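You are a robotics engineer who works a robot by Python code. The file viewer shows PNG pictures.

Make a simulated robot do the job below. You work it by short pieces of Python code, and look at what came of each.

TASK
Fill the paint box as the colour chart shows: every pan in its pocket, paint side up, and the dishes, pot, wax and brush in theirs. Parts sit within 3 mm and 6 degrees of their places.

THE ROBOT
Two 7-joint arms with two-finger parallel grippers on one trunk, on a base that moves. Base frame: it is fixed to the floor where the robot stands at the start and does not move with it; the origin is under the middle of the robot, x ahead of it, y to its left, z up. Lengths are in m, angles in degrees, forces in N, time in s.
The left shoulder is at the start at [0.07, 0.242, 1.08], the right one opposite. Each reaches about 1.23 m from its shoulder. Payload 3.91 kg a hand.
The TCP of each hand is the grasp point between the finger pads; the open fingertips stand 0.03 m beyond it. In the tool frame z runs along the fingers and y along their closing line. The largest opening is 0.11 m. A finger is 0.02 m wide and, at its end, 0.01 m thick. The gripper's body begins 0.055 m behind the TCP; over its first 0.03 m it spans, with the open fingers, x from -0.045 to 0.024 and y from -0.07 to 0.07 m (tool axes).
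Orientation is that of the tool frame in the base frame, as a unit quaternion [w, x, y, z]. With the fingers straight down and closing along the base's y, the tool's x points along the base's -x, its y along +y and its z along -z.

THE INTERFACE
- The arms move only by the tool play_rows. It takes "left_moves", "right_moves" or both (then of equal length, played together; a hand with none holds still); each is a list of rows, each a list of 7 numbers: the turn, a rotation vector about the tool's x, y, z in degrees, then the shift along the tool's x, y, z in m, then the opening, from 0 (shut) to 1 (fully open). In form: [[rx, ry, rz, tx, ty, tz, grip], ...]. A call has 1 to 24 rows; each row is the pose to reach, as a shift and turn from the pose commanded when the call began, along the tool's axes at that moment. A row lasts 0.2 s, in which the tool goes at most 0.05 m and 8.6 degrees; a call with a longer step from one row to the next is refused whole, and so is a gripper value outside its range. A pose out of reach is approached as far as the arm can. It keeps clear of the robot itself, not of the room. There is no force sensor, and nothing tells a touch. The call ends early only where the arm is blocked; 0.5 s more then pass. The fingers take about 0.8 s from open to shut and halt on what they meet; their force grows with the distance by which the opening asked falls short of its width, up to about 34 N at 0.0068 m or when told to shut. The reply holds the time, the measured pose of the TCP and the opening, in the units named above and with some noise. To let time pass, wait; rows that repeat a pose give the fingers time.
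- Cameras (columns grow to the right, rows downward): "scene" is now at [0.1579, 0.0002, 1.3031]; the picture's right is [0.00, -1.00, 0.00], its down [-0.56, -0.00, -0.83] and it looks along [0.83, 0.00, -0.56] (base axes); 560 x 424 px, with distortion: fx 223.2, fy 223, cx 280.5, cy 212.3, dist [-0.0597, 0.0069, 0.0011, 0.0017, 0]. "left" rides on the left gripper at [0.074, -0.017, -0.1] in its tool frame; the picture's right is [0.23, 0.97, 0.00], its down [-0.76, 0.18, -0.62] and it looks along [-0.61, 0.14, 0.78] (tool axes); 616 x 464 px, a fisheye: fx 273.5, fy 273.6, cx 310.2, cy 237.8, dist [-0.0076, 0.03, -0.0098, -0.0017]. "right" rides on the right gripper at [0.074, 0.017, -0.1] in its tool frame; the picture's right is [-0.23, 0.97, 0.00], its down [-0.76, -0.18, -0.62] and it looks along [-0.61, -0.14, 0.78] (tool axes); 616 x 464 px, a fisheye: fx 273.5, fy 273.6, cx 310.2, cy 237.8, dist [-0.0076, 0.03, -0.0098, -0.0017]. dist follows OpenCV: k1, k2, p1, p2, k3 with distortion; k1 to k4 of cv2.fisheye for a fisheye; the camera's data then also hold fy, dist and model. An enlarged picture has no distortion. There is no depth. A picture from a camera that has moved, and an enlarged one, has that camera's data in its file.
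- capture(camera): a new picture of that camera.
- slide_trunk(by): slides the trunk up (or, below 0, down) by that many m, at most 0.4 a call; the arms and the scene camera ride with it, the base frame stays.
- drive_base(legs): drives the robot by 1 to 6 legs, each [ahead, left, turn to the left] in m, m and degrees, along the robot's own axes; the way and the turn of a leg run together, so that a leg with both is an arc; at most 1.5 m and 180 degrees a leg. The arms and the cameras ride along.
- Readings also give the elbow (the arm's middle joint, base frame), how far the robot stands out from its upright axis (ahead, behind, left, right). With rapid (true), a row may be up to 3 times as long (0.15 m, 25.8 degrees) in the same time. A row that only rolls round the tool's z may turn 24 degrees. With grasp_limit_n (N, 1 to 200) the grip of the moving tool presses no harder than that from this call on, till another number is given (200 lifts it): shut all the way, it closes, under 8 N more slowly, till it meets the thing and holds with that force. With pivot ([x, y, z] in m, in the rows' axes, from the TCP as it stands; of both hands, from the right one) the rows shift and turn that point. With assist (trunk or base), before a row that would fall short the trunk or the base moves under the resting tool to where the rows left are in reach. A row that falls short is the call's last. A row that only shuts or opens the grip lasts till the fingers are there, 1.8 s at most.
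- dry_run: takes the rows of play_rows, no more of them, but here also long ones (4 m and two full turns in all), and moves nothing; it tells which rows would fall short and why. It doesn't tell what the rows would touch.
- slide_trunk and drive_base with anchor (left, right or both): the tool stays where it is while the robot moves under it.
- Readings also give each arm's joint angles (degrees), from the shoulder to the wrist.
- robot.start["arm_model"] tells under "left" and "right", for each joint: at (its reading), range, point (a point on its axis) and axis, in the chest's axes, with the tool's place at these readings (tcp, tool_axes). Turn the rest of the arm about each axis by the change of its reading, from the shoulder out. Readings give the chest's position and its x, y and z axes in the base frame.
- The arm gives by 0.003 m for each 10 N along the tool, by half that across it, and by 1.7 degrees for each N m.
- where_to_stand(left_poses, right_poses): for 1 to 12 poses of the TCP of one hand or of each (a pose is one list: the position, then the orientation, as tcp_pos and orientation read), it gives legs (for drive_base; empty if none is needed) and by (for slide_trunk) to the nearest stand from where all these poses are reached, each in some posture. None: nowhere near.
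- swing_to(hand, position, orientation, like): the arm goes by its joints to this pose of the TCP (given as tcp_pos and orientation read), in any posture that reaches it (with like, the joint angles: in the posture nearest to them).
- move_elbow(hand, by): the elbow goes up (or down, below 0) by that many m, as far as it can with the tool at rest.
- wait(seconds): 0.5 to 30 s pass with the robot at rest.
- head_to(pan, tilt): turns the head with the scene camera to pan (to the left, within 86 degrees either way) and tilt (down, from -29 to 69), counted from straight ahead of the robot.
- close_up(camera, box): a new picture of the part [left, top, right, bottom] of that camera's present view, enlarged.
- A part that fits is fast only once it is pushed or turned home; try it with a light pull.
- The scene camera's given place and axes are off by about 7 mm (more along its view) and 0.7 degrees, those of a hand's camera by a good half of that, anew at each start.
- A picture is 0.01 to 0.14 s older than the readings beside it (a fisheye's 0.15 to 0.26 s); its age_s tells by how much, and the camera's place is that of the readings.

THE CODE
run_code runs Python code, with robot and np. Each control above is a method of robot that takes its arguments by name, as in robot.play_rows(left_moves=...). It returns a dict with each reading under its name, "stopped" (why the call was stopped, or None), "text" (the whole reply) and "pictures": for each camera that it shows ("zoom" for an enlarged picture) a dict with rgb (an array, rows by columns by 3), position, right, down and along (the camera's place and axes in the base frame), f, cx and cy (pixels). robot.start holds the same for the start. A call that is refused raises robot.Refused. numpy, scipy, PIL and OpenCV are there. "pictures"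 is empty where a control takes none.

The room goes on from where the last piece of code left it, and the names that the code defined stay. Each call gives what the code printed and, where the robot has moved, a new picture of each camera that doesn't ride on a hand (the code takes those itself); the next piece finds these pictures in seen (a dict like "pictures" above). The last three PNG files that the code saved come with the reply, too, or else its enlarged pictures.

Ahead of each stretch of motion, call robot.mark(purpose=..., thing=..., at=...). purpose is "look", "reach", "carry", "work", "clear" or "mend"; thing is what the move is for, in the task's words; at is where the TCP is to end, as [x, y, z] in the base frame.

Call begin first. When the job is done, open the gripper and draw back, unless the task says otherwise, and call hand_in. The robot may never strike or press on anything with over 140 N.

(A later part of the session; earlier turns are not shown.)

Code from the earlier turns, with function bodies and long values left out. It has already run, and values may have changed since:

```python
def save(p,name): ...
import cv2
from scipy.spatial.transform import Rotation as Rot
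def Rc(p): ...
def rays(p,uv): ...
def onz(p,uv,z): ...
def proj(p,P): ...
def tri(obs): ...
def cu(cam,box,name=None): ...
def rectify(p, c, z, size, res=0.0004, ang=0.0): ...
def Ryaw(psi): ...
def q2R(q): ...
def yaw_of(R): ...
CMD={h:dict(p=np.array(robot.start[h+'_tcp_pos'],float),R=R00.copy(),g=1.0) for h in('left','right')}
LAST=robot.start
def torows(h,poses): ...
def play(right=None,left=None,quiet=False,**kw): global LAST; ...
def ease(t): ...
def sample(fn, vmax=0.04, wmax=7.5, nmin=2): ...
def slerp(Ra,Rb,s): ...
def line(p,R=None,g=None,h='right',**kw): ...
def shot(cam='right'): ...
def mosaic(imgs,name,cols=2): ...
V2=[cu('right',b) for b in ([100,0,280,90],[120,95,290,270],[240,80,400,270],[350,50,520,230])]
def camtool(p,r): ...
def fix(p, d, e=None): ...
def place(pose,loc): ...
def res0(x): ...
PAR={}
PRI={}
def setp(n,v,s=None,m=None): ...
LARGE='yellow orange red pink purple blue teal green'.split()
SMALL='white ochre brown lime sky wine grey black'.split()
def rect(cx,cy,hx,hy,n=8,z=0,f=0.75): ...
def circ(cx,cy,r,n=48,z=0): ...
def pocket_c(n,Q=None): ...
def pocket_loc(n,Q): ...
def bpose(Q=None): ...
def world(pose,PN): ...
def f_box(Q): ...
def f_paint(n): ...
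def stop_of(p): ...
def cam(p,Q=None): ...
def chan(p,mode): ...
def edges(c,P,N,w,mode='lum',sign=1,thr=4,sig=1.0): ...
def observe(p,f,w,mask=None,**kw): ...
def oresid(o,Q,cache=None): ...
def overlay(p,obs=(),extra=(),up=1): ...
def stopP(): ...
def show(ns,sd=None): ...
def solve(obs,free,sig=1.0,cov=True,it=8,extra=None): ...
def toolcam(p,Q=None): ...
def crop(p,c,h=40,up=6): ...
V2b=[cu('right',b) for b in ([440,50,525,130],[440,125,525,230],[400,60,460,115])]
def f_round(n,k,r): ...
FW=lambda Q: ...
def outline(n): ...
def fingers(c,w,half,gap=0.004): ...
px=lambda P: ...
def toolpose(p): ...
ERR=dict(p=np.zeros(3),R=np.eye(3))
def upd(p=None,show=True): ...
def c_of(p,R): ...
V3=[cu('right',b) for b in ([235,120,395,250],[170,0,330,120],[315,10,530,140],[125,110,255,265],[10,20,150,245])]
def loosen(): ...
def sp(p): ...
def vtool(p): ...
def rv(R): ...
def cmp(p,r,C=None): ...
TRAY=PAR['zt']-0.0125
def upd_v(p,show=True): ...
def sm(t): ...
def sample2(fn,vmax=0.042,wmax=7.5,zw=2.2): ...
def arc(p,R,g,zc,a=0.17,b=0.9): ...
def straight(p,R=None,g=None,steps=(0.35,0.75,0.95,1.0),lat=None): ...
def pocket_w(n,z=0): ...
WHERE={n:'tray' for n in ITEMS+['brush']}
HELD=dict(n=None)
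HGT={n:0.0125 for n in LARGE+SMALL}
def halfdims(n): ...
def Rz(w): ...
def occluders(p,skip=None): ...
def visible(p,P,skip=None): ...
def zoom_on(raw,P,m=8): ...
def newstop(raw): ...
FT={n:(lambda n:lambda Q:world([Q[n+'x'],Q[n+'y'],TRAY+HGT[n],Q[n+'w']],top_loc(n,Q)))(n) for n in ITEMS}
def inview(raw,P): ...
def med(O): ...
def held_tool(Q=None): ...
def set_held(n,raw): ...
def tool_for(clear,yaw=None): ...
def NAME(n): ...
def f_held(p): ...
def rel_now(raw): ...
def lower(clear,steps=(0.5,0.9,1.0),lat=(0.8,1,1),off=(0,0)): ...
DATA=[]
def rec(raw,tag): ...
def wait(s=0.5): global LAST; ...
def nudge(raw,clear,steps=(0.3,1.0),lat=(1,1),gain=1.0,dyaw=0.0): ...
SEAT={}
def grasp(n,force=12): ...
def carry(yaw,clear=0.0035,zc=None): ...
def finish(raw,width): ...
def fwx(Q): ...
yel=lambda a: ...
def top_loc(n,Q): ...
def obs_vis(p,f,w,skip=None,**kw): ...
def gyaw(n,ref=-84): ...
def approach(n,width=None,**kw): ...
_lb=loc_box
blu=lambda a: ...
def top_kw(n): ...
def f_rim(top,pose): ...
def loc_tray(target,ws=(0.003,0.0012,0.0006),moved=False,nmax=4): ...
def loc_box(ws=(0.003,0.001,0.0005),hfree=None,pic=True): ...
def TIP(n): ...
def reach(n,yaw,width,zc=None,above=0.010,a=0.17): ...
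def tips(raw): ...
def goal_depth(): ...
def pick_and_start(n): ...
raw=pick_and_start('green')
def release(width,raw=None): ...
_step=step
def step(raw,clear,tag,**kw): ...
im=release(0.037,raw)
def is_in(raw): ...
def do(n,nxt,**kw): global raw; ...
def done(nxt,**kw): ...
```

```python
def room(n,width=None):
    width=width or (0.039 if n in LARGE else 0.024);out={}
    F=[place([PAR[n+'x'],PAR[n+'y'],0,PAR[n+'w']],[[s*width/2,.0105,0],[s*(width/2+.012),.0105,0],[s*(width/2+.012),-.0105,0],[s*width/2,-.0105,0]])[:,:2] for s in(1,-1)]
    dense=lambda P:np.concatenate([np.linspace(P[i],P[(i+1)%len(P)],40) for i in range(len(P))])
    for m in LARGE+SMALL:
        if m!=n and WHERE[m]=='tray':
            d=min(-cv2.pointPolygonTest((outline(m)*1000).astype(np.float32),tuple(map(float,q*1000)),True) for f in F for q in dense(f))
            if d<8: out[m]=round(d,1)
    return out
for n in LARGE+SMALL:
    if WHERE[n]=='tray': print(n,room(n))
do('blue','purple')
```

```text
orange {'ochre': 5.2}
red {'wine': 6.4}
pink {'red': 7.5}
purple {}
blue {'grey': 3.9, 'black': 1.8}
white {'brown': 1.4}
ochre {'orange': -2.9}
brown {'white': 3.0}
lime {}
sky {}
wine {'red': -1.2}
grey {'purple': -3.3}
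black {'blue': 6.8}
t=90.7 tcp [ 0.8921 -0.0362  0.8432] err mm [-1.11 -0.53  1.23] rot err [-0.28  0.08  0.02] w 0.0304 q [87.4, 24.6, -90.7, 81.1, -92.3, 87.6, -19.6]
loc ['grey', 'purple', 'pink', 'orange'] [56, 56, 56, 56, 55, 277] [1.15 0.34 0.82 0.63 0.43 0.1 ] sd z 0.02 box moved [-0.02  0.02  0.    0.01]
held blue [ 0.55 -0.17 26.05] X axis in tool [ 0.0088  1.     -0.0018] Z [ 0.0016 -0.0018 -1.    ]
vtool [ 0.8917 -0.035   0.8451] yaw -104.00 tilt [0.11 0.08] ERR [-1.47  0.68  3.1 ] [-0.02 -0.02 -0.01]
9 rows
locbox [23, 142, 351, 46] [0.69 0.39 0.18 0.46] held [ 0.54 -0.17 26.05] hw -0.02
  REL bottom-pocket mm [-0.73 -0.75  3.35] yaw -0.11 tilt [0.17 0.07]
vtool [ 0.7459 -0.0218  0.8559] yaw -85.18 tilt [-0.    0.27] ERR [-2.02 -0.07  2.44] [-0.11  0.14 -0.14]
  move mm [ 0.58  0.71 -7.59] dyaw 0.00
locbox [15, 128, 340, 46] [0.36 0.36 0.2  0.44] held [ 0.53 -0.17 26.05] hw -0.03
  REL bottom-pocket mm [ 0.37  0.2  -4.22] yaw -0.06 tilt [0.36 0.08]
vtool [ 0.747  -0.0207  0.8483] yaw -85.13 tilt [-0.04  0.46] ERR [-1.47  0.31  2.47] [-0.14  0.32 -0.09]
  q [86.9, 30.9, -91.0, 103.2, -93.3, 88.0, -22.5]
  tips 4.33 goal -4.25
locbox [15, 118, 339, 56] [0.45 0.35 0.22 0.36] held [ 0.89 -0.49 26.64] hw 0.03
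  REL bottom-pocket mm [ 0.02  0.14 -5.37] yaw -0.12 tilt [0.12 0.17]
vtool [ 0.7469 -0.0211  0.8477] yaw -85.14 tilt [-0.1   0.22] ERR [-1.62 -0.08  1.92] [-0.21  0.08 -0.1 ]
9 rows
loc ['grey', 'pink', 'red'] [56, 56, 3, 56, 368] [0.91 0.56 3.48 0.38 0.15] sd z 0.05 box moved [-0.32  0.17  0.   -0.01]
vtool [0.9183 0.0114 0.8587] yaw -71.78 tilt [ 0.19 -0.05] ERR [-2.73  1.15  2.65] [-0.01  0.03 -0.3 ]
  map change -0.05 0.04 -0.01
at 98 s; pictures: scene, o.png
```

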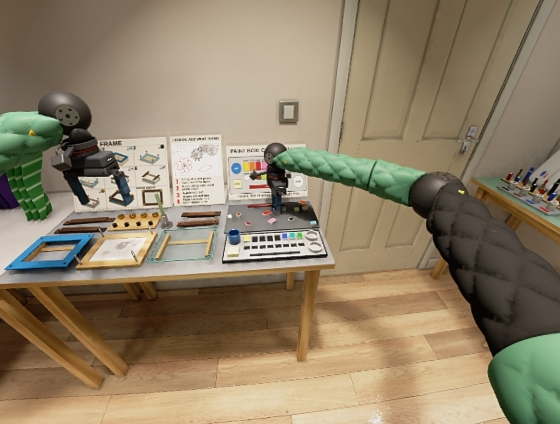

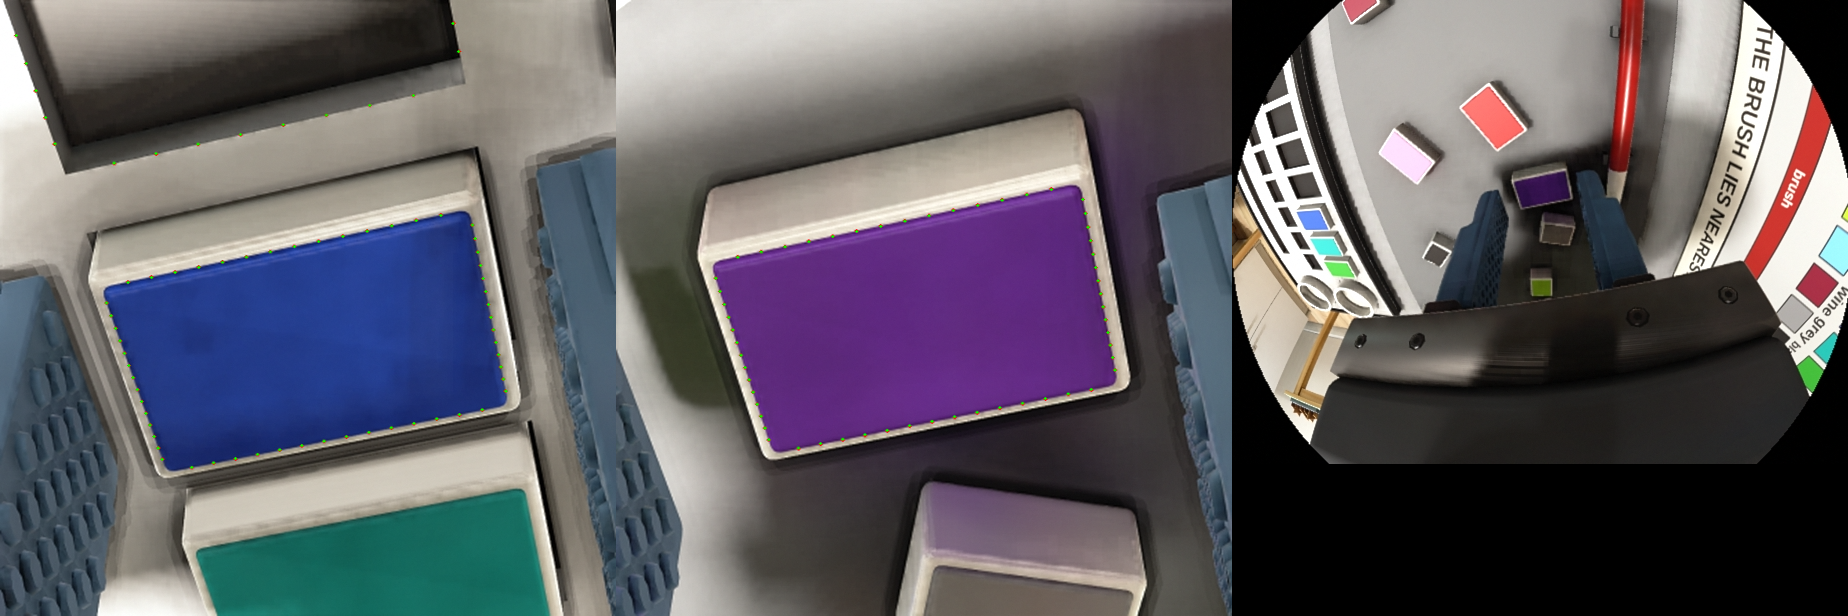

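```python
raw=shot();za=cu('right',[220,70,305,160]);zb_=cu('right',[345,110,420,210])
for z in(za,zb_): z['w']=LAST['right_grip_width']
print(onz(cam(raw),(261,116),PAR['zt']))
tp,tR=vtool(raw)
ring=np.concatenate([np.c_[np.linspace(f[i],f[(i+1)%4],12),np.full(12,TRAY+0.007)] for f in [place([PAR['purplex'],PAR['purpley'],0,PAR['purplew']],[[.0195,.0105,0],[.0315,.0105,0],[.0315,-.0105,0],[.0195,-.0105,0]])[:,:2]] for i in range(4)])
mosaic([za,overlay(zb_,extra=[ring]),overlay(V2b[3],extra=[ring]),overlay(V3[0],extra=[ring])],'o.png',2)
```

```text
[[0.8908 0.0509 0.819 ]]
Traceback (most recent call last):
  File "code60", line 7, in <module>
    mosaic([za,overlay(zb_,extra=[ring]),overlay(V2b[3],extra=[ring]),overlay(V3[0],extra=[ring])],'o.png',2)
                                                 ~~~^^^
IndexError: list index out of range
at 98 s; pictures: 394_zoom.png, 395_zoom.png
```

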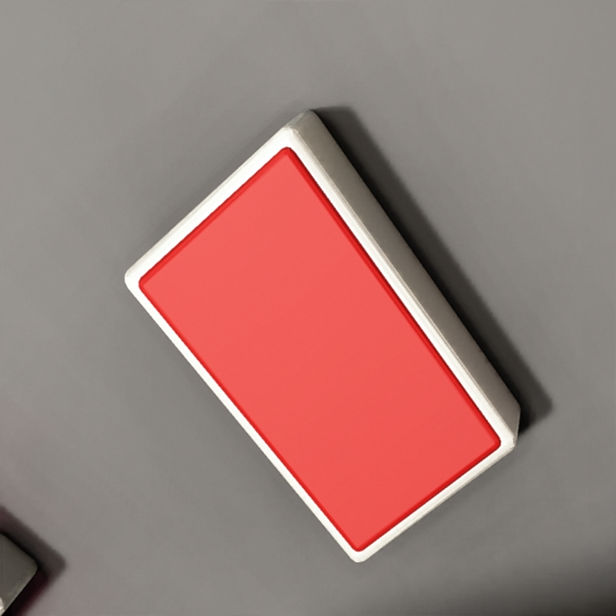

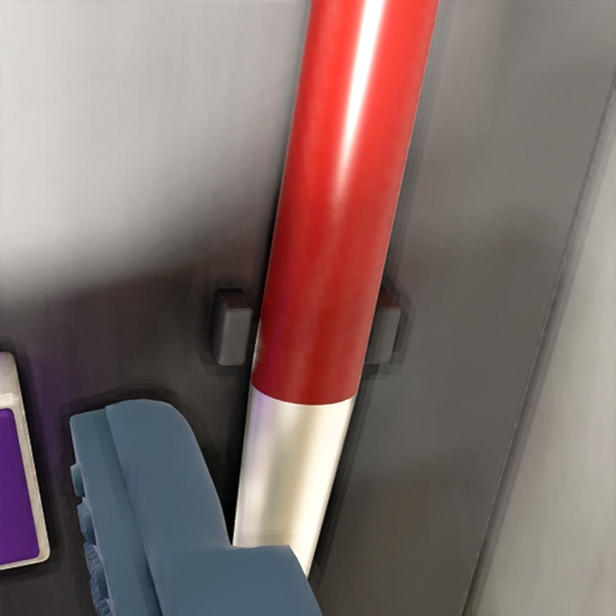

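```python
q4=onz(cam(za),[(289,145),(503,443),(358,554),(137,286)],PAR['zt']);e=q4[1]-q4[0]
PAR['redx'],PAR['redy']=q4[:,:2].mean(0);PAR['redw']=(np.arctan2(e[1],e[0])+np.pi/2)%np.pi-np.pi/2
for k in 'xyw': PRI['red'+k]=(PAR['red'+k],1)
for w in(0.001,0.0005):
    Ow=[observe(za,FT['red'],w,mode='min')];solve(Ow,['redx','redy','redw'],sig=0.5)
show(['redx','redy','redw']);print(med(Ow),room('red'),room('pink'),room('purple'))
base=onz(cam(zb_),[(217,289),(246,289)],TRAY);print('chock base',base)
for h in(0.003,0.004,0.005,0.006): print(h,proj(cam(zb_),base+[0,0,h]).round(0).tolist(),onz(cam(zb_),[(219,364)],TRAY+h))
mosaic([overlay(zb_,extra=[ring]),overlay(V2[2],extra=[ring])],'o.png',2)
```

```text
redx=890.87, redy=49.65, redw=-49.53
[0.32] {'purple': 2.8} {} {}
chock base [[0.9512 0.0329 0.8065]
 [0.9542 0.0332 0.8065]]
0.003 [[222.0, 300.0], [252.0, 300.0]] [[0.9525 0.0261 0.8095]]
0.004 [[224.0, 303.0], [254.0, 303.0]] [[0.9522 0.0265 0.8105]]
0.005 [[226.0, 307.0], [256.0, 307.0]] [[0.9519 0.0269 0.8115]]
0.006 [[228.0, 311.0], [258.0, 311.0]] [[0.9516 0.0273 0.8125]]
at 98 s; pictures: o.png
```

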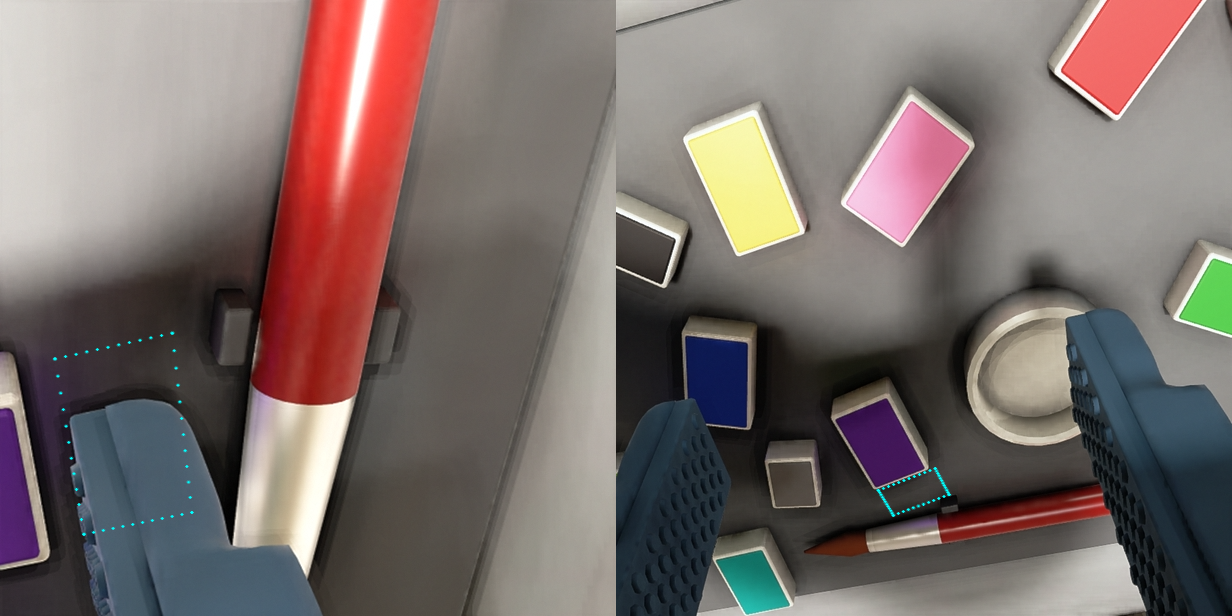

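```python
_grasp=grasp
def grasp(n,force=12):
    assert abs(ERR['p'][2]-0.003)<0.0025
    ERR['p'][2]=0.2*ERR['p'][2]+0.8*0.0031
    return _grasp(n,force)
def TIP(n): return 0.0074 if n in LARGE else 0.0068
do('purple','pink')
```

```text
t=99.9 tcp [0.9202 0.0094 0.8438] err mm [-1.7  -0.11  2.89] rot err [-0.2   0.17  0.26] w 0.0304 q [86.8, 18.6, -90.1, 73.5, -92.9, 87.8, -54.0]
loc ['grey', 'red', 'pink', 'black'] [56, 56, 56, 56, 56, 319] [0.96 0.16 0.48 0.53 0.68 0.14] sd z 0.03 box moved [ 0.08 -0.12  0.    0.01]
held purple [ 0.26 -0.21 24.96] X axis in tool [ 0.0088  1.     -0.0017] Z [ 0.0008 -0.0017 -1.    ]
vtool [0.9207 0.0107 0.844 ] yaw -71.28 tilt [0.01 0.11] ERR [-1.23  1.18  3.06] [-0.    0.14  0.02]
9 rows
locbox [21, 131, 299, 44] [0.49 0.33 0.18 0.85] held [ 0.23 -0.21 24.96] hw -0.17
  REL bottom-pocket mm [-0.02  0.93  3.72] yaw 0.32 tilt [0.12 0.23]
vtool [0.7437 0.0063 0.8551] yaw -84.90 tilt [-0.2   0.19] ERR [-1.28  2.29  2.78] [-0.24  0.23  0.16]
  move mm [ 0.09 -0.81 -6.87] dyaw -0.18
locbox [22, 130, 297, 46] [0.61 0.39 0.14 0.84] held [ 0.25 -0.21 24.96] hw -0.17
  REL bottom-pocket mm [-0.32 -0.66 -3.18] yaw -0.14 tilt [-0.38  0.3 ]
vtool [0.7432 0.0047 0.8482] yaw -85.35 tilt [-0.22 -0.31] ERR [-1.85  1.47  2.76] [-0.26 -0.27 -0.12]
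  q [87.3, 28.5, -91.4, 102.7, -93.6, 87.8, -20.4]
  tips 4.27 goal -3.16
locbox [27, 136, 306, 36] [0.72 0.37 0.16 0.07] held [ 0.13  0.09 27.66] hw -0.94
  REL bottom-pocket mm [-0.19 -1.25 -5.41] yaw 0.59 tilt [-0.27  0.25]
vtool [0.7432 0.0042 0.8487] yaw -85.39 tilt [-0.19 -0.19] ERR [-1.92  0.98  3.23] [-0.23 -0.16 -0.15]
CHECK SEAT
at 105 s; pictures: scene, o.png
```

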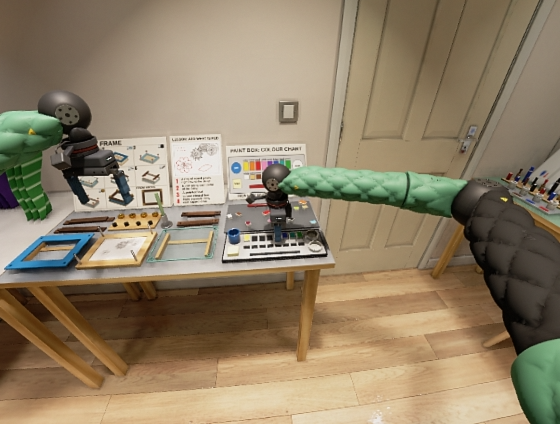

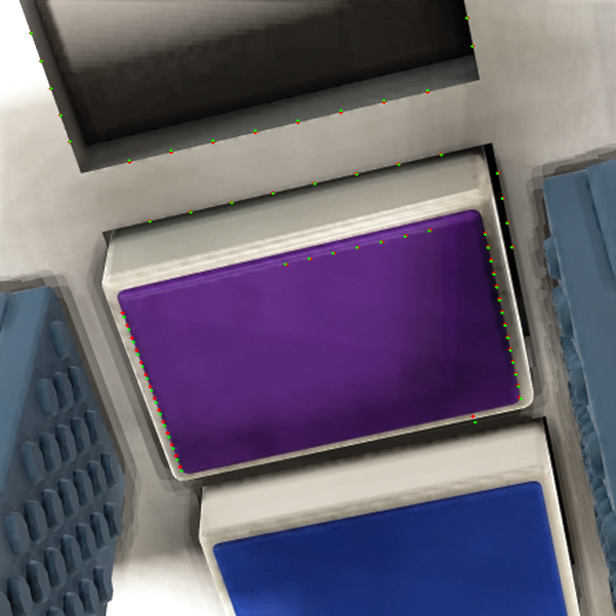

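```python
for n in LARGE+SMALL:
    for k,s_ in zip(('X','Y','Z','W','A','B'),(0.001,0.001,0.003,0.03,0.05,0.05)): setp(n+'_'+k,0,s_)
def f_seat(n):
    def f(Q):
        P,N=top_loc(n,Q);R=Rot.from_rotvec([Q[n+'_A'],Q[n+'_B'],Q[n+'_W']]).as_matrix();c=pocket_c(n,Q)
        return world(bpose(Q),(P@R.T+[c[0]+Q[n+'_X'],c[1]+Q[n+'_Y'],HGT[n]-0.0054+Q[n+'_Z']],N@R.T))
    return f
FS={n:f_seat(n) for n in LARGE+SMALL}
def seat_check(n,z):
    for k in 'XYZWAB': PAR[n+'_'+k]=0
    for w in(0.0016,0.0008,0.0005):
        o=observe(z,FS[n],w,mode='min',thr=6);solve([o],[n+'_'+k for k in 'XYZW'],sig=1.0,it=5)
    v=np.array([PAR[n+'_'+k] for k in 'XYZW'])*[1000,1000,1000,57.3]
    print('  SEAT',n,'dX dY dZ mm, yaw',v.round(2),len(o['idx']),med([o]))
    return len(o['idx'])>40 and np.abs(v[:2]).max()<0.9 and abs(v[2])<1.0 and med([o])[0]<1.2,overlay(z,[o])
def release(width,raw=None):
    n=HELD['n'];C=CMD['right']
    robot.mark(purpose='clear',thing=NAME(n),at=[float(v) for v in C['p']+ERR['p']])
    play([(C['p'],C['R'],width/0.11)],quiet=True)
    raw,Zs,O=_lb((0.002,0.0007),('hx',),False)
    WHERE[n]='box';HELD['n']=None
    return seat_check(n,Zs[0])
def done(nxt,**kw):
    n=HELD['n']
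    if n in SMALL: nudge(raw,-0.005,steps=(0.6,1.0),lat=(1,1),gain=0.6)
    ok,im=release(0.021 if n in SMALL else 0.037)
    if not ok: print('CHECK SEAT');mosaic([im],'o.png',1);return
    mosaic([im]+(approach(nxt,**kw) if nxt else []),'o.png',3)
rw=shot();z=zoom_on(rw,FS['purple'](PAR)[0],16)
ok,im=seat_check('purple',z);print(ok)
if ok: mosaic([im]+approach('pink'),'o.png',3)
else: mosaic([im],'o.png',1)
```

```text
SEAT purple dX dY dZ mm, yaw [0.7  1.67 3.5  0.41] 55 [0.68]
False
at 105 s; pictures: o.png
```

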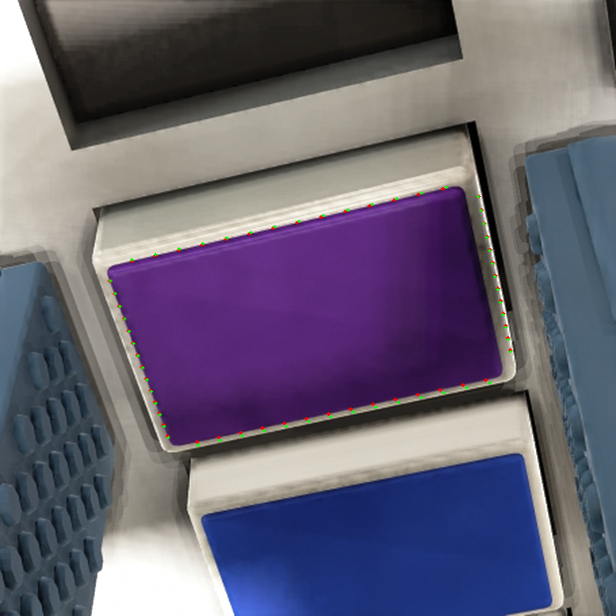

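```python
chroma=lambda a:(a.max(2)-a.min(2))
def seat_check(n,z):
    for k in 'XYZWAB': PAR[n+'_'+k]=0
    for i,w in enumerate((0.0016,0.0005,0.0004)):
        if i==0: o=observe(z,FS[n],w,mode=chroma,sign=-1,thr=2,sig=1.5) if n not in('grey','black','white') else observe(z,FS[n],0.0008,mode='min',thr=3)
        else: o=observe(z,FS[n],w,mode='min',thr=3)
        solve([o],[n+'_'+k for k in 'XYZW'],sig=1.0,it=5)
    v=np.array([PAR[n+'_'+k] for k in 'XYZW'])*[1000,1000,1000,57.3]
    print('  SEAT',n,'dX dY dZ mm, yaw',v.round(2),len(o['idx']),med([o]))
    return len(o['idx'])>40 and np.abs(v[:2]).max()<0.9 and abs(v[2])<1.0 and med([o])[0]<1.2,overlay(z,[o])
ok,im=seat_check('purple',z);print(ok)
if ok: mosaic([im]+approach('pink'),'o.png',3)
else: mosaic([im],'o.png',1)
```

```text
SEAT purple dX dY dZ mm, yaw [-0.25 -0.22  0.03  0.51] 56 [0.42]
True
10 rows
loc ['red', 'wine', 'grey', 'lime'] [56, 56, 56, 56, 56, 151] [0.33 0.71 0.84 0.36 0.54 0.18] sd z 0.01 box moved [ 0.22  0.01  0.   -0.08]
vtool [0.8393 0.0275 0.859 ] yaw -131.74 tilt [-0.07 -0.08] ERR [-3.09  0.77  3.03] [-0.3  -0.24 -0.08]
  map change 0.11 0.02 -0.01
at 108 s; pictures: scene, o.png
```

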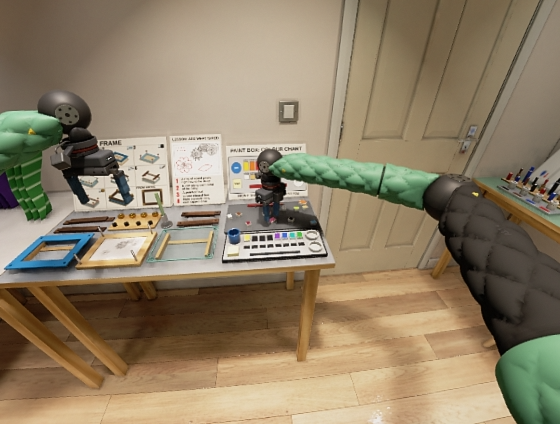

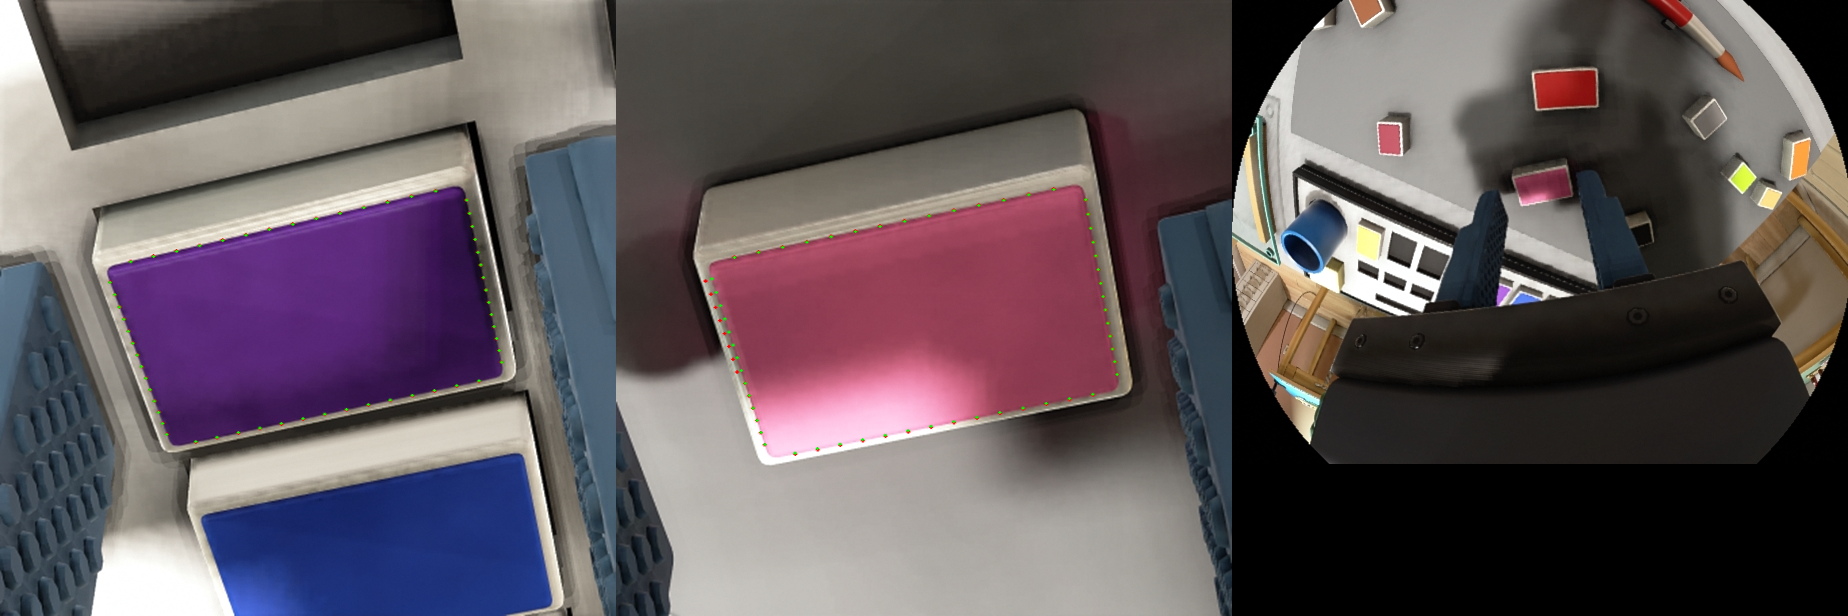

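```python
do('pink','red')
```

```text
t=109.9 tcp [0.8415 0.0254 0.8426] err mm [-2.28 -0.96  1.77] rot err [-0.34  0.12  0.15] w 0.0304 q [86.5, 22.1, -90.0, 86.5, -93.2, 88.1, 16.1]
loc ['red', 'wine', 'grey', 'lime'] [56, 56, 56, 56, 50, 126] [0.26 0.91 0.8  0.43 0.52 0.2 ] sd z 0.01 box moved [ 0.17 -0.07  0.    0.07]
held pink [ 0.12 -0.21 24.34] X axis in tool [ 0.0032  1.     -0.0039] Z [ 0.0013 -0.0039 -1.    ]
vtool [0.8409 0.027  0.8434] yaw -131.73 tilt [0.2  0.12] ERR [-2.89  0.59  2.52] [-0.09 -0.12  0.01]
11 rows
locbox [22, 137, 232, 40] [0.53 0.33 0.09 0.94] held [ 0.08 -0.21 24.34] hw 0.12
  REL bottom-pocket mm [ 1.55 -0.62  3.79] yaw -0.50 tilt [0.08 0.21]
vtool [0.7434 0.0309 0.8546] yaw -85.12 tilt [-0.16  0.29] ERR [-1.25  0.3   2.32] [-0.31 -0.06 -0.37]
  move mm [-1.41  0.41 -6.33] dyaw 0.27
locbox [15, 128, 219, 39] [0.91 0.31 0.12 0.94] held [ 0.05 -0.21 24.34] hw 0.04
  REL bottom-pocket mm [-0.24  0.21 -3.54] yaw 0.07 tilt [0.33 0.19]
vtool [0.7417 0.0316 0.8473] yaw -84.63 tilt [-0.17  0.54] ERR [-1.55  0.58  1.31] [-0.32  0.19 -0.15]
  q [86.6, 25.8, -90.8, 101.2, -93.6, 88.4, -20.0]
  tips 3.29 goal -2.54
NOT IN
at 114 s; pictures: scene, o.png
```

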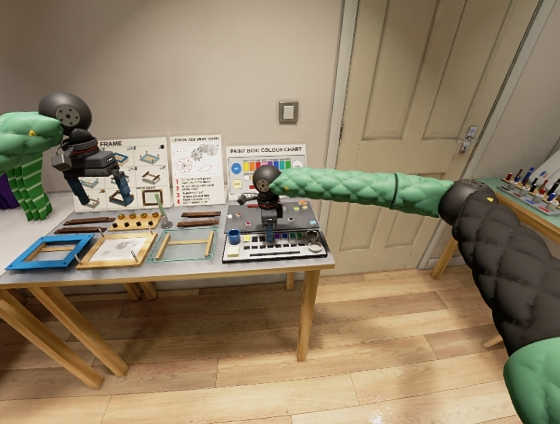

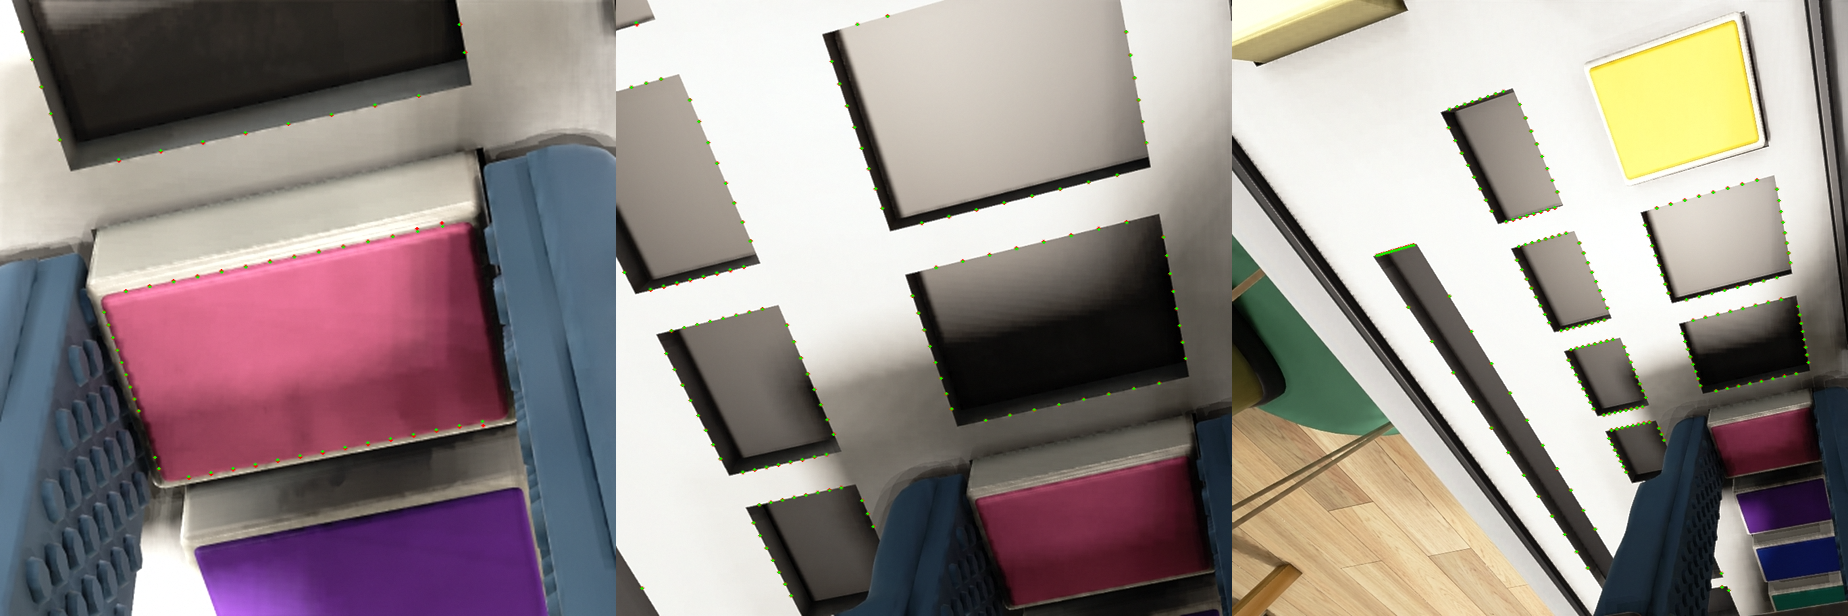

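```python
def release(width,up=0.0):
    n=HELD['n'];C=CMD['right']
    robot.mark(purpose='clear',thing=NAME(n),at=[float(v) for v in C['p']+ERR['p']])
    p=C['p']+[0,0,up]
    play(([(p,C['R'],C['g'])] if up else [])+[(p,C['R'],width/0.11)],quiet=True)
    raw,Zs,O=_lb((0.002,0.0007),('hx',),False)
    WHERE[n]='box';HELD['n']=None
    return seat_check(n,Zs[0])
def is_in(raw):
    d,yw,tl=rel_now(raw);n=HELD['n']
    return d[2]<(-0.0021 if n in LARGE else -0.0013) and abs(PAR['hx']-PRI['hx'][0])<0.0004 and np.abs(d[:2]).max()<0.001
def done(nxt,**kw):
    n=HELD['n'];up=0
    if n in SMALL: nudge(raw,-0.005,steps=(0.6,1.0),lat=(1,1),gain=0.6)
    elif tips(raw)<0.0038: up=0.0042-tips(raw)
    ok,im=release(0.021 if n in SMALL else 0.037,up)
    if not ok: print('CHECK SEAT');mosaic([im],'o.png',1);return
    mosaic([im]+(approach(nxt,**kw) if nxt else []),'o.png',3)
done('red')
```

```text
locbox [14, 116, 224, 37] [0.35 0.29 0.14 1.86] held [-0.26 -0.21 24.34] hw 0.04
  REL bottom-pocket mm [-0.27 -0.09 -1.73] yaw 0.11 tilt [ 0.3  -0.22]
vtool [0.7416 0.0313 0.8491] yaw -84.59 tilt [0.25 0.55] ERR [-1.57  0.32  2.22] [ 0.1   0.2  -0.12]
  SEAT pink dX dY dZ mm, yaw [-0.14  0.42  0.82  0.16] 55 [0.49]
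11 rows
loc ['grey', 'wine', 'brown', 'lime'] [56, 56, 56, 56, 56] [0.82 0.76 0.49 0.53 0.5 ] sd z 0.02 box moved [0. 0. 0. 0.]
vtool [0.8905 0.05   0.858 ] yaw -139.45 tilt [-0.19 -0.32] ERR [-2.18  0.72  2.02] [-0.09 -0.12 -0.04]
  map change -0.06 0.05 0.07
at 118 s; pictures: scene, o.png
```

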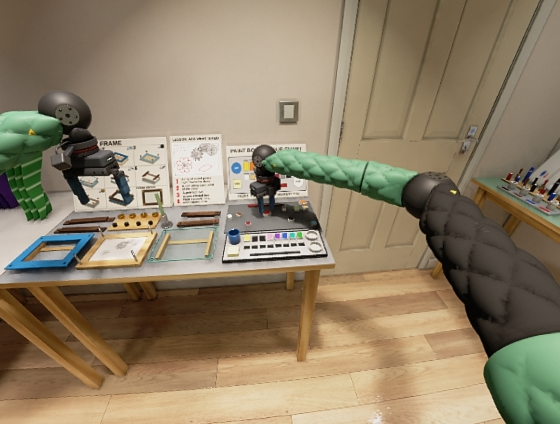

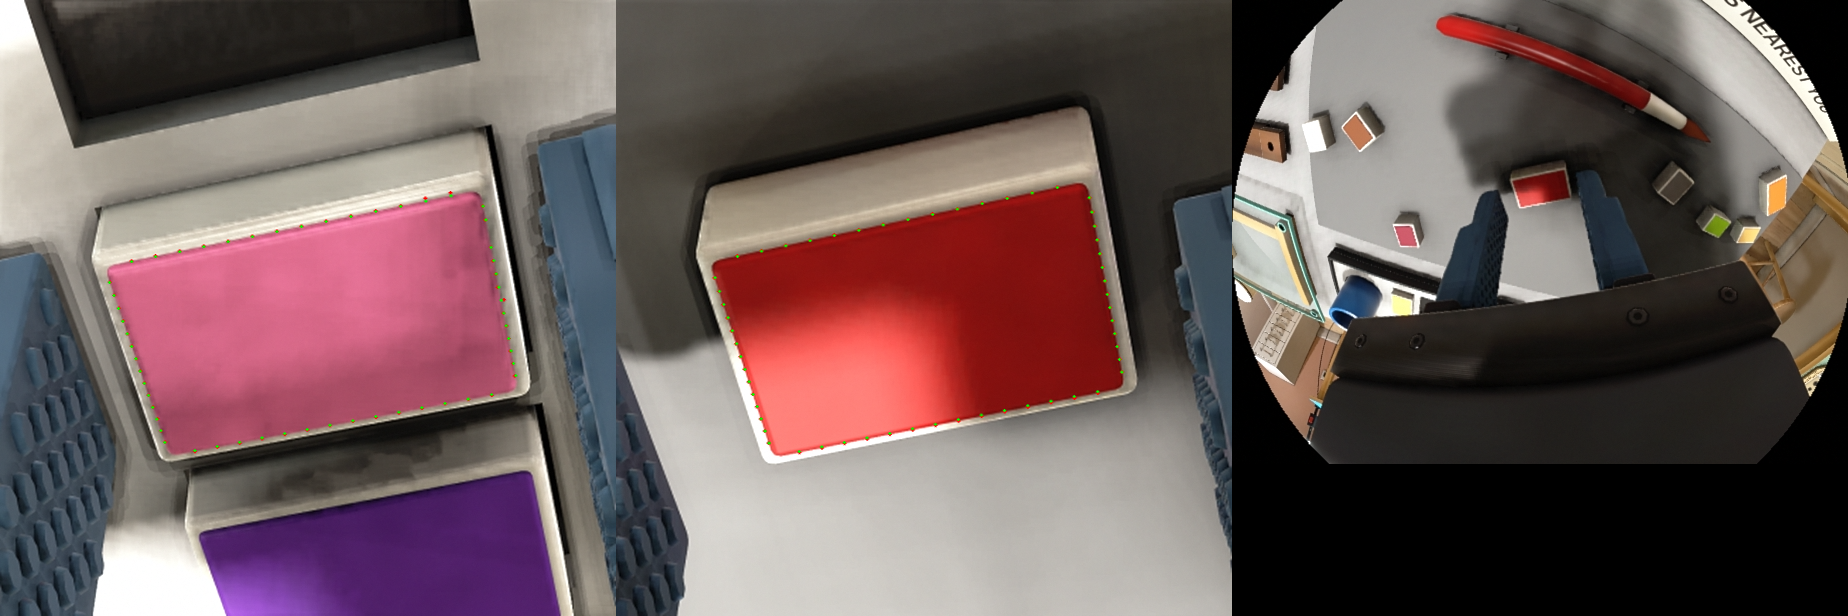

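```python
def done(nxt,chk=(),**kw):
    n=HELD['n'];up=0
    if n in SMALL: nudge(raw,-0.005,steps=(0.6,1.0),lat=(1,1),gain=0.6)
    elif tips(raw)<0.0036: up=(0.0042-tips(raw))*0.5
    ok,im=release(0.021 if n in SMALL else 0.037,up);ims=[im]
    for m in chk:
        rw=shot();ims.append(seat_check(m,zoom_on(rw,FS[m](PAR)[0],16))[1])
    if not ok: print('CHECK SEAT');mosaic(ims,'o.png',3);return
    mosaic(ims+(approach(nxt,**kw) if nxt else []),'o.png',3 if len(ims)==1 else 2)
do('red','orange',chk=['pink'])
```

```text
t=120.0 tcp [0.8914 0.0501 0.842 ] err mm [-1.59  1.12  0.96] rot err [-0.09 -0.12  0.13] w 0.0304 q [86.4, 17.1, -89.7, 76.6, -93.5, 88.1, 18.9]
loc ['grey', 'wine', 'brown', 'orange'] [56, 56, 56, 56, 54] [0.88 0.82 0.39 0.33 0.45] sd z 0.02 box moved [0. 0. 0. 0.]
held red [-0.1  -0.15 24.55] X axis in tool [0.0053 1.     0.0023] Z [ 0.0027  0.0022 -1.    ]
vtool [0.8903 0.0505 0.8436] yaw -139.42 tilt [ 0.  -0.2] ERR [-2.7   1.49  2.54] [-0.08 -0.32 -0.  ]
12 rows
locbox [21, 105, 150, 46] [0.58 0.39 0.16 0.9 ] held [-0.17 -0.15 24.55] hw -0.06
  REL bottom-pocket mm [ 0.73 -0.92  3.66] yaw -0.01 tilt [0.17 0.04]
vtool [0.74   0.0565 0.8547] yaw -84.93 tilt [0.11 0.05] ERR [-1.79  0.74  2.19] [-0.13 -0.16 -0.08]
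  move mm [-0.71  0.74 -6.41] dyaw 0.00
locbox [15, 94, 137, 45] [0.47 0.29 0.17 0.91] held [-0.19 -0.15 24.55] hw -0.03
  REL bottom-pocket mm [-0.11  0.05 -3.03] yaw -0.04 tilt [0.37 0.  ]
vtool [0.7392 0.0574 0.848 ] yaw -84.93 tilt [0.13 0.26] ERR [-1.87  0.9   1.91] [-0.12  0.05 -0.07]
  q [86.1, 23.4, -90.5, 100.2, -94.2, 88.3, -18.3]
  tips 4.02 goal -2.75
locbox [14, 90, 142, 42] [0.5  0.33 0.19 0.42] held [ 0.21 -0.15 24.55] hw -0.03
  REL bottom-pocket mm [-0.1   0.22 -2.42] yaw -0.01 tilt [0.37 0.14]
vtool [0.7392 0.0572 0.8486] yaw -84.90 tilt [-0.01  0.24] ERR [-1.85  0.75  2.52] [-0.25  0.03 -0.04]
  SEAT red dX dY dZ mm, yaw [-0.01  0.01  0.76  0.04] 56 [0.54]
  SEAT pink dX dY dZ mm, yaw [-0.15  0.46 -0.1   0.06] 56 [0.5]
11 rows
loc ['ochre', 'lime', 'grey', 'sky'] [56, 56, 56, 56, 56] [0.35 0.56 0.64 0.26 0.29] sd z 0.02 box moved [0. 0. 0. 0.]
vtool [ 0.9762 -0.0988  0.8564] yaw -32.52 tilt [0.48 0.23] ERR [0.22 3.22 0.34] [ 0.23  0.27 -0.38]
  map change -0.18 0.08 0.04
at 128 s; pictures: scene, o.png
```

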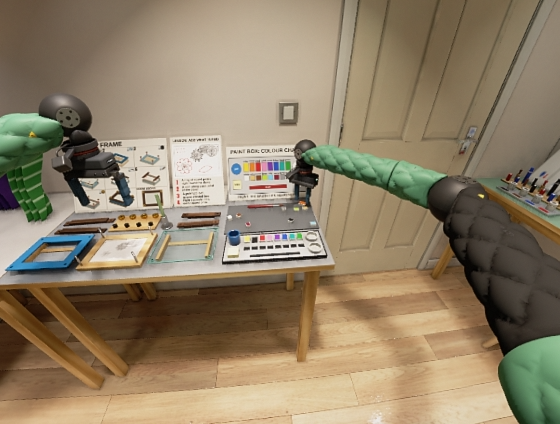

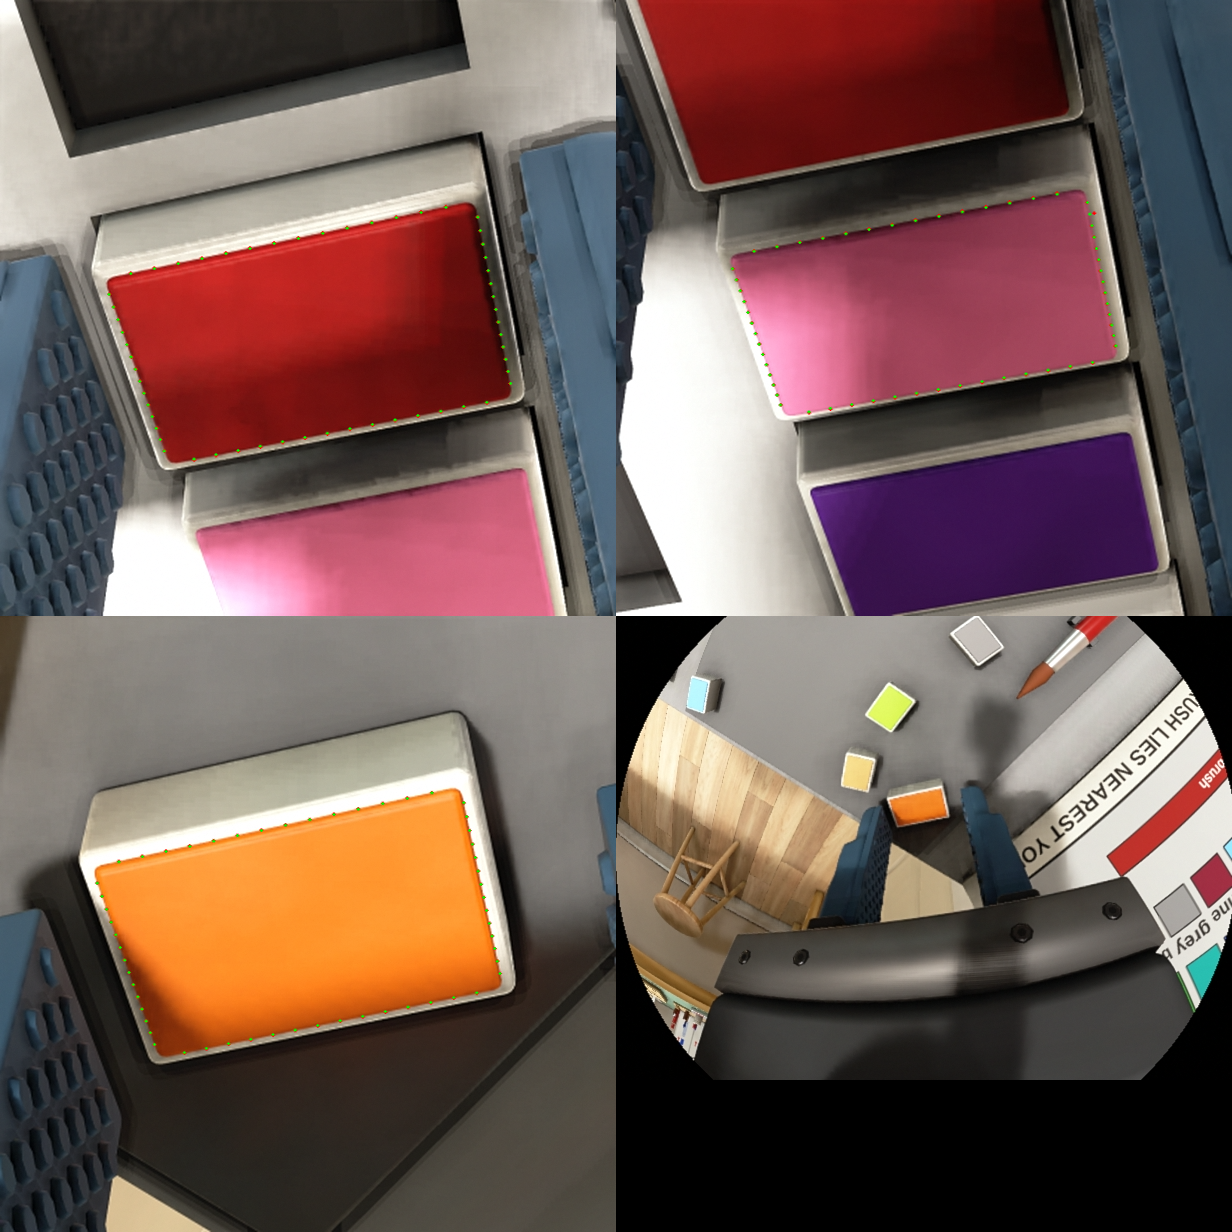

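```python
for d in DATA[-14:]:
    r=d['r'];print('%-14s'%d['tag'],'vis-cmd',((d['vp']-d['cmd']['p'])*1000).round(1),rv(d['vR']@d['cmd']['R'].T).round(2),'tcp-cmd',((np.array(r['right_tcp_pos'])-d['cmd']['p'])*1000).round(1),r['chest position'],r['robot x, y, heading'],r['trunk travel left (down, up)'])
print(LAST['text'])
```

```text
in blue        vis-cmd [-1.5  0.3  2.5] [-0.14  0.32 -0.09] tcp-cmd [-0.3 -0.   2.8] [0.0094, 0.0033, 1.0897] [0.0008, 0.0031, 0.2] [-0.536, 0.404]
hover purple   vis-cmd [-2.7  1.1  2.7] [-0.01  0.03 -0.3 ] tcp-cmd [-3.7 -0.   1.9] [0.011, 0.0044, 1.0891] [0.0008, 0.0031, 0.2] [-0.536, 0.404]
grip purple    vis-cmd [-1.2  1.2  3.1] [-0.    0.14  0.02] tcp-cmd [-1.7 -0.1  2.9] [0.0111, 0.0044, 1.0891] [0.0008, 0.0031, 0.2] [-0.536, 0.404]
over purple    vis-cmd [-1.3  2.3  2.8] [-0.24  0.23  0.16] tcp-cmd [-1.5  2.   2.2] [0.0099, 0.0034, 1.087] [0.0008, 0.0031, 0.2] [-0.536, 0.404]
in purple      vis-cmd [-1.9  1.5  2.8] [-0.26 -0.27 -0.12] tcp-cmd [-1.6  1.6  0.9] [0.0099, 0.0035, 1.087] [0.0008, 0.0031, 0.2] [-0.536, 0.404]
hover pink     vis-cmd [-3.1  0.8  3. ] [-0.3  -0.24 -0.08] tcp-cmd [-3.4  1.   2.5] [0.0103, 0.0035, 1.0877] [0.0008, 0.0031, 0.2] [-0.536, 0.404]
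grip pink      vis-cmd [-2.9  0.6  2.5] [-0.09 -0.12  0.01] tcp-cmd [-2.3 -1.   1.8] [0.0102, 0.0034, 1.0877] [0.0008, 0.0031, 0.2] [-0.536, 0.404]
over pink      vis-cmd [-1.3  0.3  2.3] [-0.31 -0.06 -0.37] tcp-cmd [-1.8 -0.5  1.3] [0.0091, 0.0036, 1.0909] [0.0008, 0.0031, 0.2] [-0.536, 0.404]
in pink        vis-cmd [-1.5  0.6  1.3] [-0.32  0.19 -0.15] tcp-cmd [-1.   1.3  0.1] [0.009, 0.0036, 1.0909] [0.0008, 0.0031, 0.2] [-0.536, 0.404]
hover red      vis-cmd [-2.2  0.7  2. ] [-0.09 -0.12 -0.04] tcp-cmd [-2.2 -1.4  1.5] [0.0105, 0.005, 1.0887] [0.0008, 0.0031, 0.2] [-0.536, 0.404]
grip red       vis-cmd [-2.7  1.5  2.5] [-0.08 -0.32 -0.  ] tcp-cmd [-1.6  1.1  1. ] [0.0103, 0.005, 1.0888] [0.0008, 0.0031, 0.2] [-0.536, 0.404]
over red       vis-cmd [-1.8  0.7  2.2] [-0.13 -0.16 -0.08] tcp-cmd [-1.8  0.1  1.2] [0.0104, 0.0043, 1.0937] [0.0008, 0.0031, 0.2] [-0.536, 0.404]
in red         vis-cmd [-1.9  0.9  1.9] [-0.12  0.05 -0.07] tcp-cmd [-2.3  1.5  0.5] [0.0104, 0.0042, 1.0937] [0.0008, 0.0031, 0.2] [-0.536, 0.404]
hover orange   vis-cmd [0.2 3.2 0.3] [ 0.23  0.27 -0.38] tcp-cmd [ 0.1  2.3 -1.9] [0.0109, 0.0032, 1.0933] [0.0008, 0.0031, 0.2] [-0.536, 0.404]
clock: 128.3
left_tcp_pos: [0.6237, 0.4434, 1.0569]
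left_orientation: [-0.001, 0.0, 1.0, 0.001]
left_grip_width: 0.1103
left_joint angles: [89.3, 74.1, -70.1, 118.1, -81.3, 106.8, -134.8]
left_elbow: [0.25, 0.7529, 1.1055]
right_tcp_pos: [0.976, -0.0997, 0.8541]
right_orientation: [-0.002, 0.278, 0.961, 0.003]
right_grip_width: 0.0395
right_joint angles: [87.1, 23.5, -89.2, 67.5, -92.4, 88.0, -103.6]
right_elbow: [0.5782, -0.4243, 1.071]
trunk travel left (down, up): [-0.536, 0.404]
robot x, y, heading: [0.0008, 0.0031, 0.2]
stands out: [1.032, 0.27, 0.845, 0.505]
chest position: [0.0109, 0.0032, 1.0933]
chest axes: [[1.0, 0.0, -0.0098], [0.0, 1.0, -0.0028], [0.0098, 0.0028, 0.9999]]
head pan, tilt: [0.0, 33.6]
at 128 s; pictures: none, as the robot has not moved
```

```python
def grasp(n,force=12):
    z=ERR['p'][2];assert abs(z-0.0025)<0.004
    ERR['p'][2]=z+0.35*(0.0029-z)+0.0001
    return _grasp(n,force)
do('orange','black',chk=['red'])
```

```text
t=130.3 tcp [ 0.9716 -0.1044  0.8433] err mm [-2.13  0.34  0.72] rot err [-0.06  0.11 -0.02] w 0.0302 q [86.6, 23.9, -89.7, 68.2, -93.1, 87.5, -103.8]
loc ['ochre', 'lime', 'sky'] [56, 56, 56, 6] [0.41 0.17 0.29 0.16] sd z 0.09 box moved [0. 0. 0. 0.]
held orange [ 5.91 -1.19 25.78] X axis in tool [-0.8501  0.5266  0.0002] Z [-0.0056 -0.0086 -0.9999]
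vtool [ 0.9731 -0.1027  0.8448] yaw -32.06 tilt [-0.59 -0.01] ERR [-0.68  2.04  2.24] [-0.36  0.26 -0.29]
Traceback (most recent call last):
  File "code69", line 6, in <module>
    do('orange','black',chk=['red'])
    ~~^^^^^^^^^^^^^^^^^^^^^^^^^^^^^^
  File "code58", line 7, in do
    raw=pick_and_start(n)
  File "code56", line 8, in pick_and_start
    assert abs(LAST['right_grip_width']-(0.0304 if n in LARGE else 0.0154))<0.0015 and abs(PAR['hy'])<0.001 and abs(PAR['hx'])<0.003 and 0.022<PAR['hz']<0.0265
           ^^^^^^^^^^^^^^^^^^^^^^^^^^^^^^^^^^^^^^^^^^^^^^^^^^^^^^^^^^^^^^^^^^^^^^^^^^^^^^^^^^^^^^^^^^^^^^^^^^^^^^^^^^^^^^^^^^^^^^^^^^^^^^^^^^^^^^^^^^^^^^^^^^^^
AssertionError
at 130 s; pictures: scene, 507_zoom.png, 508_zoom.png, 509_zoom.png
```

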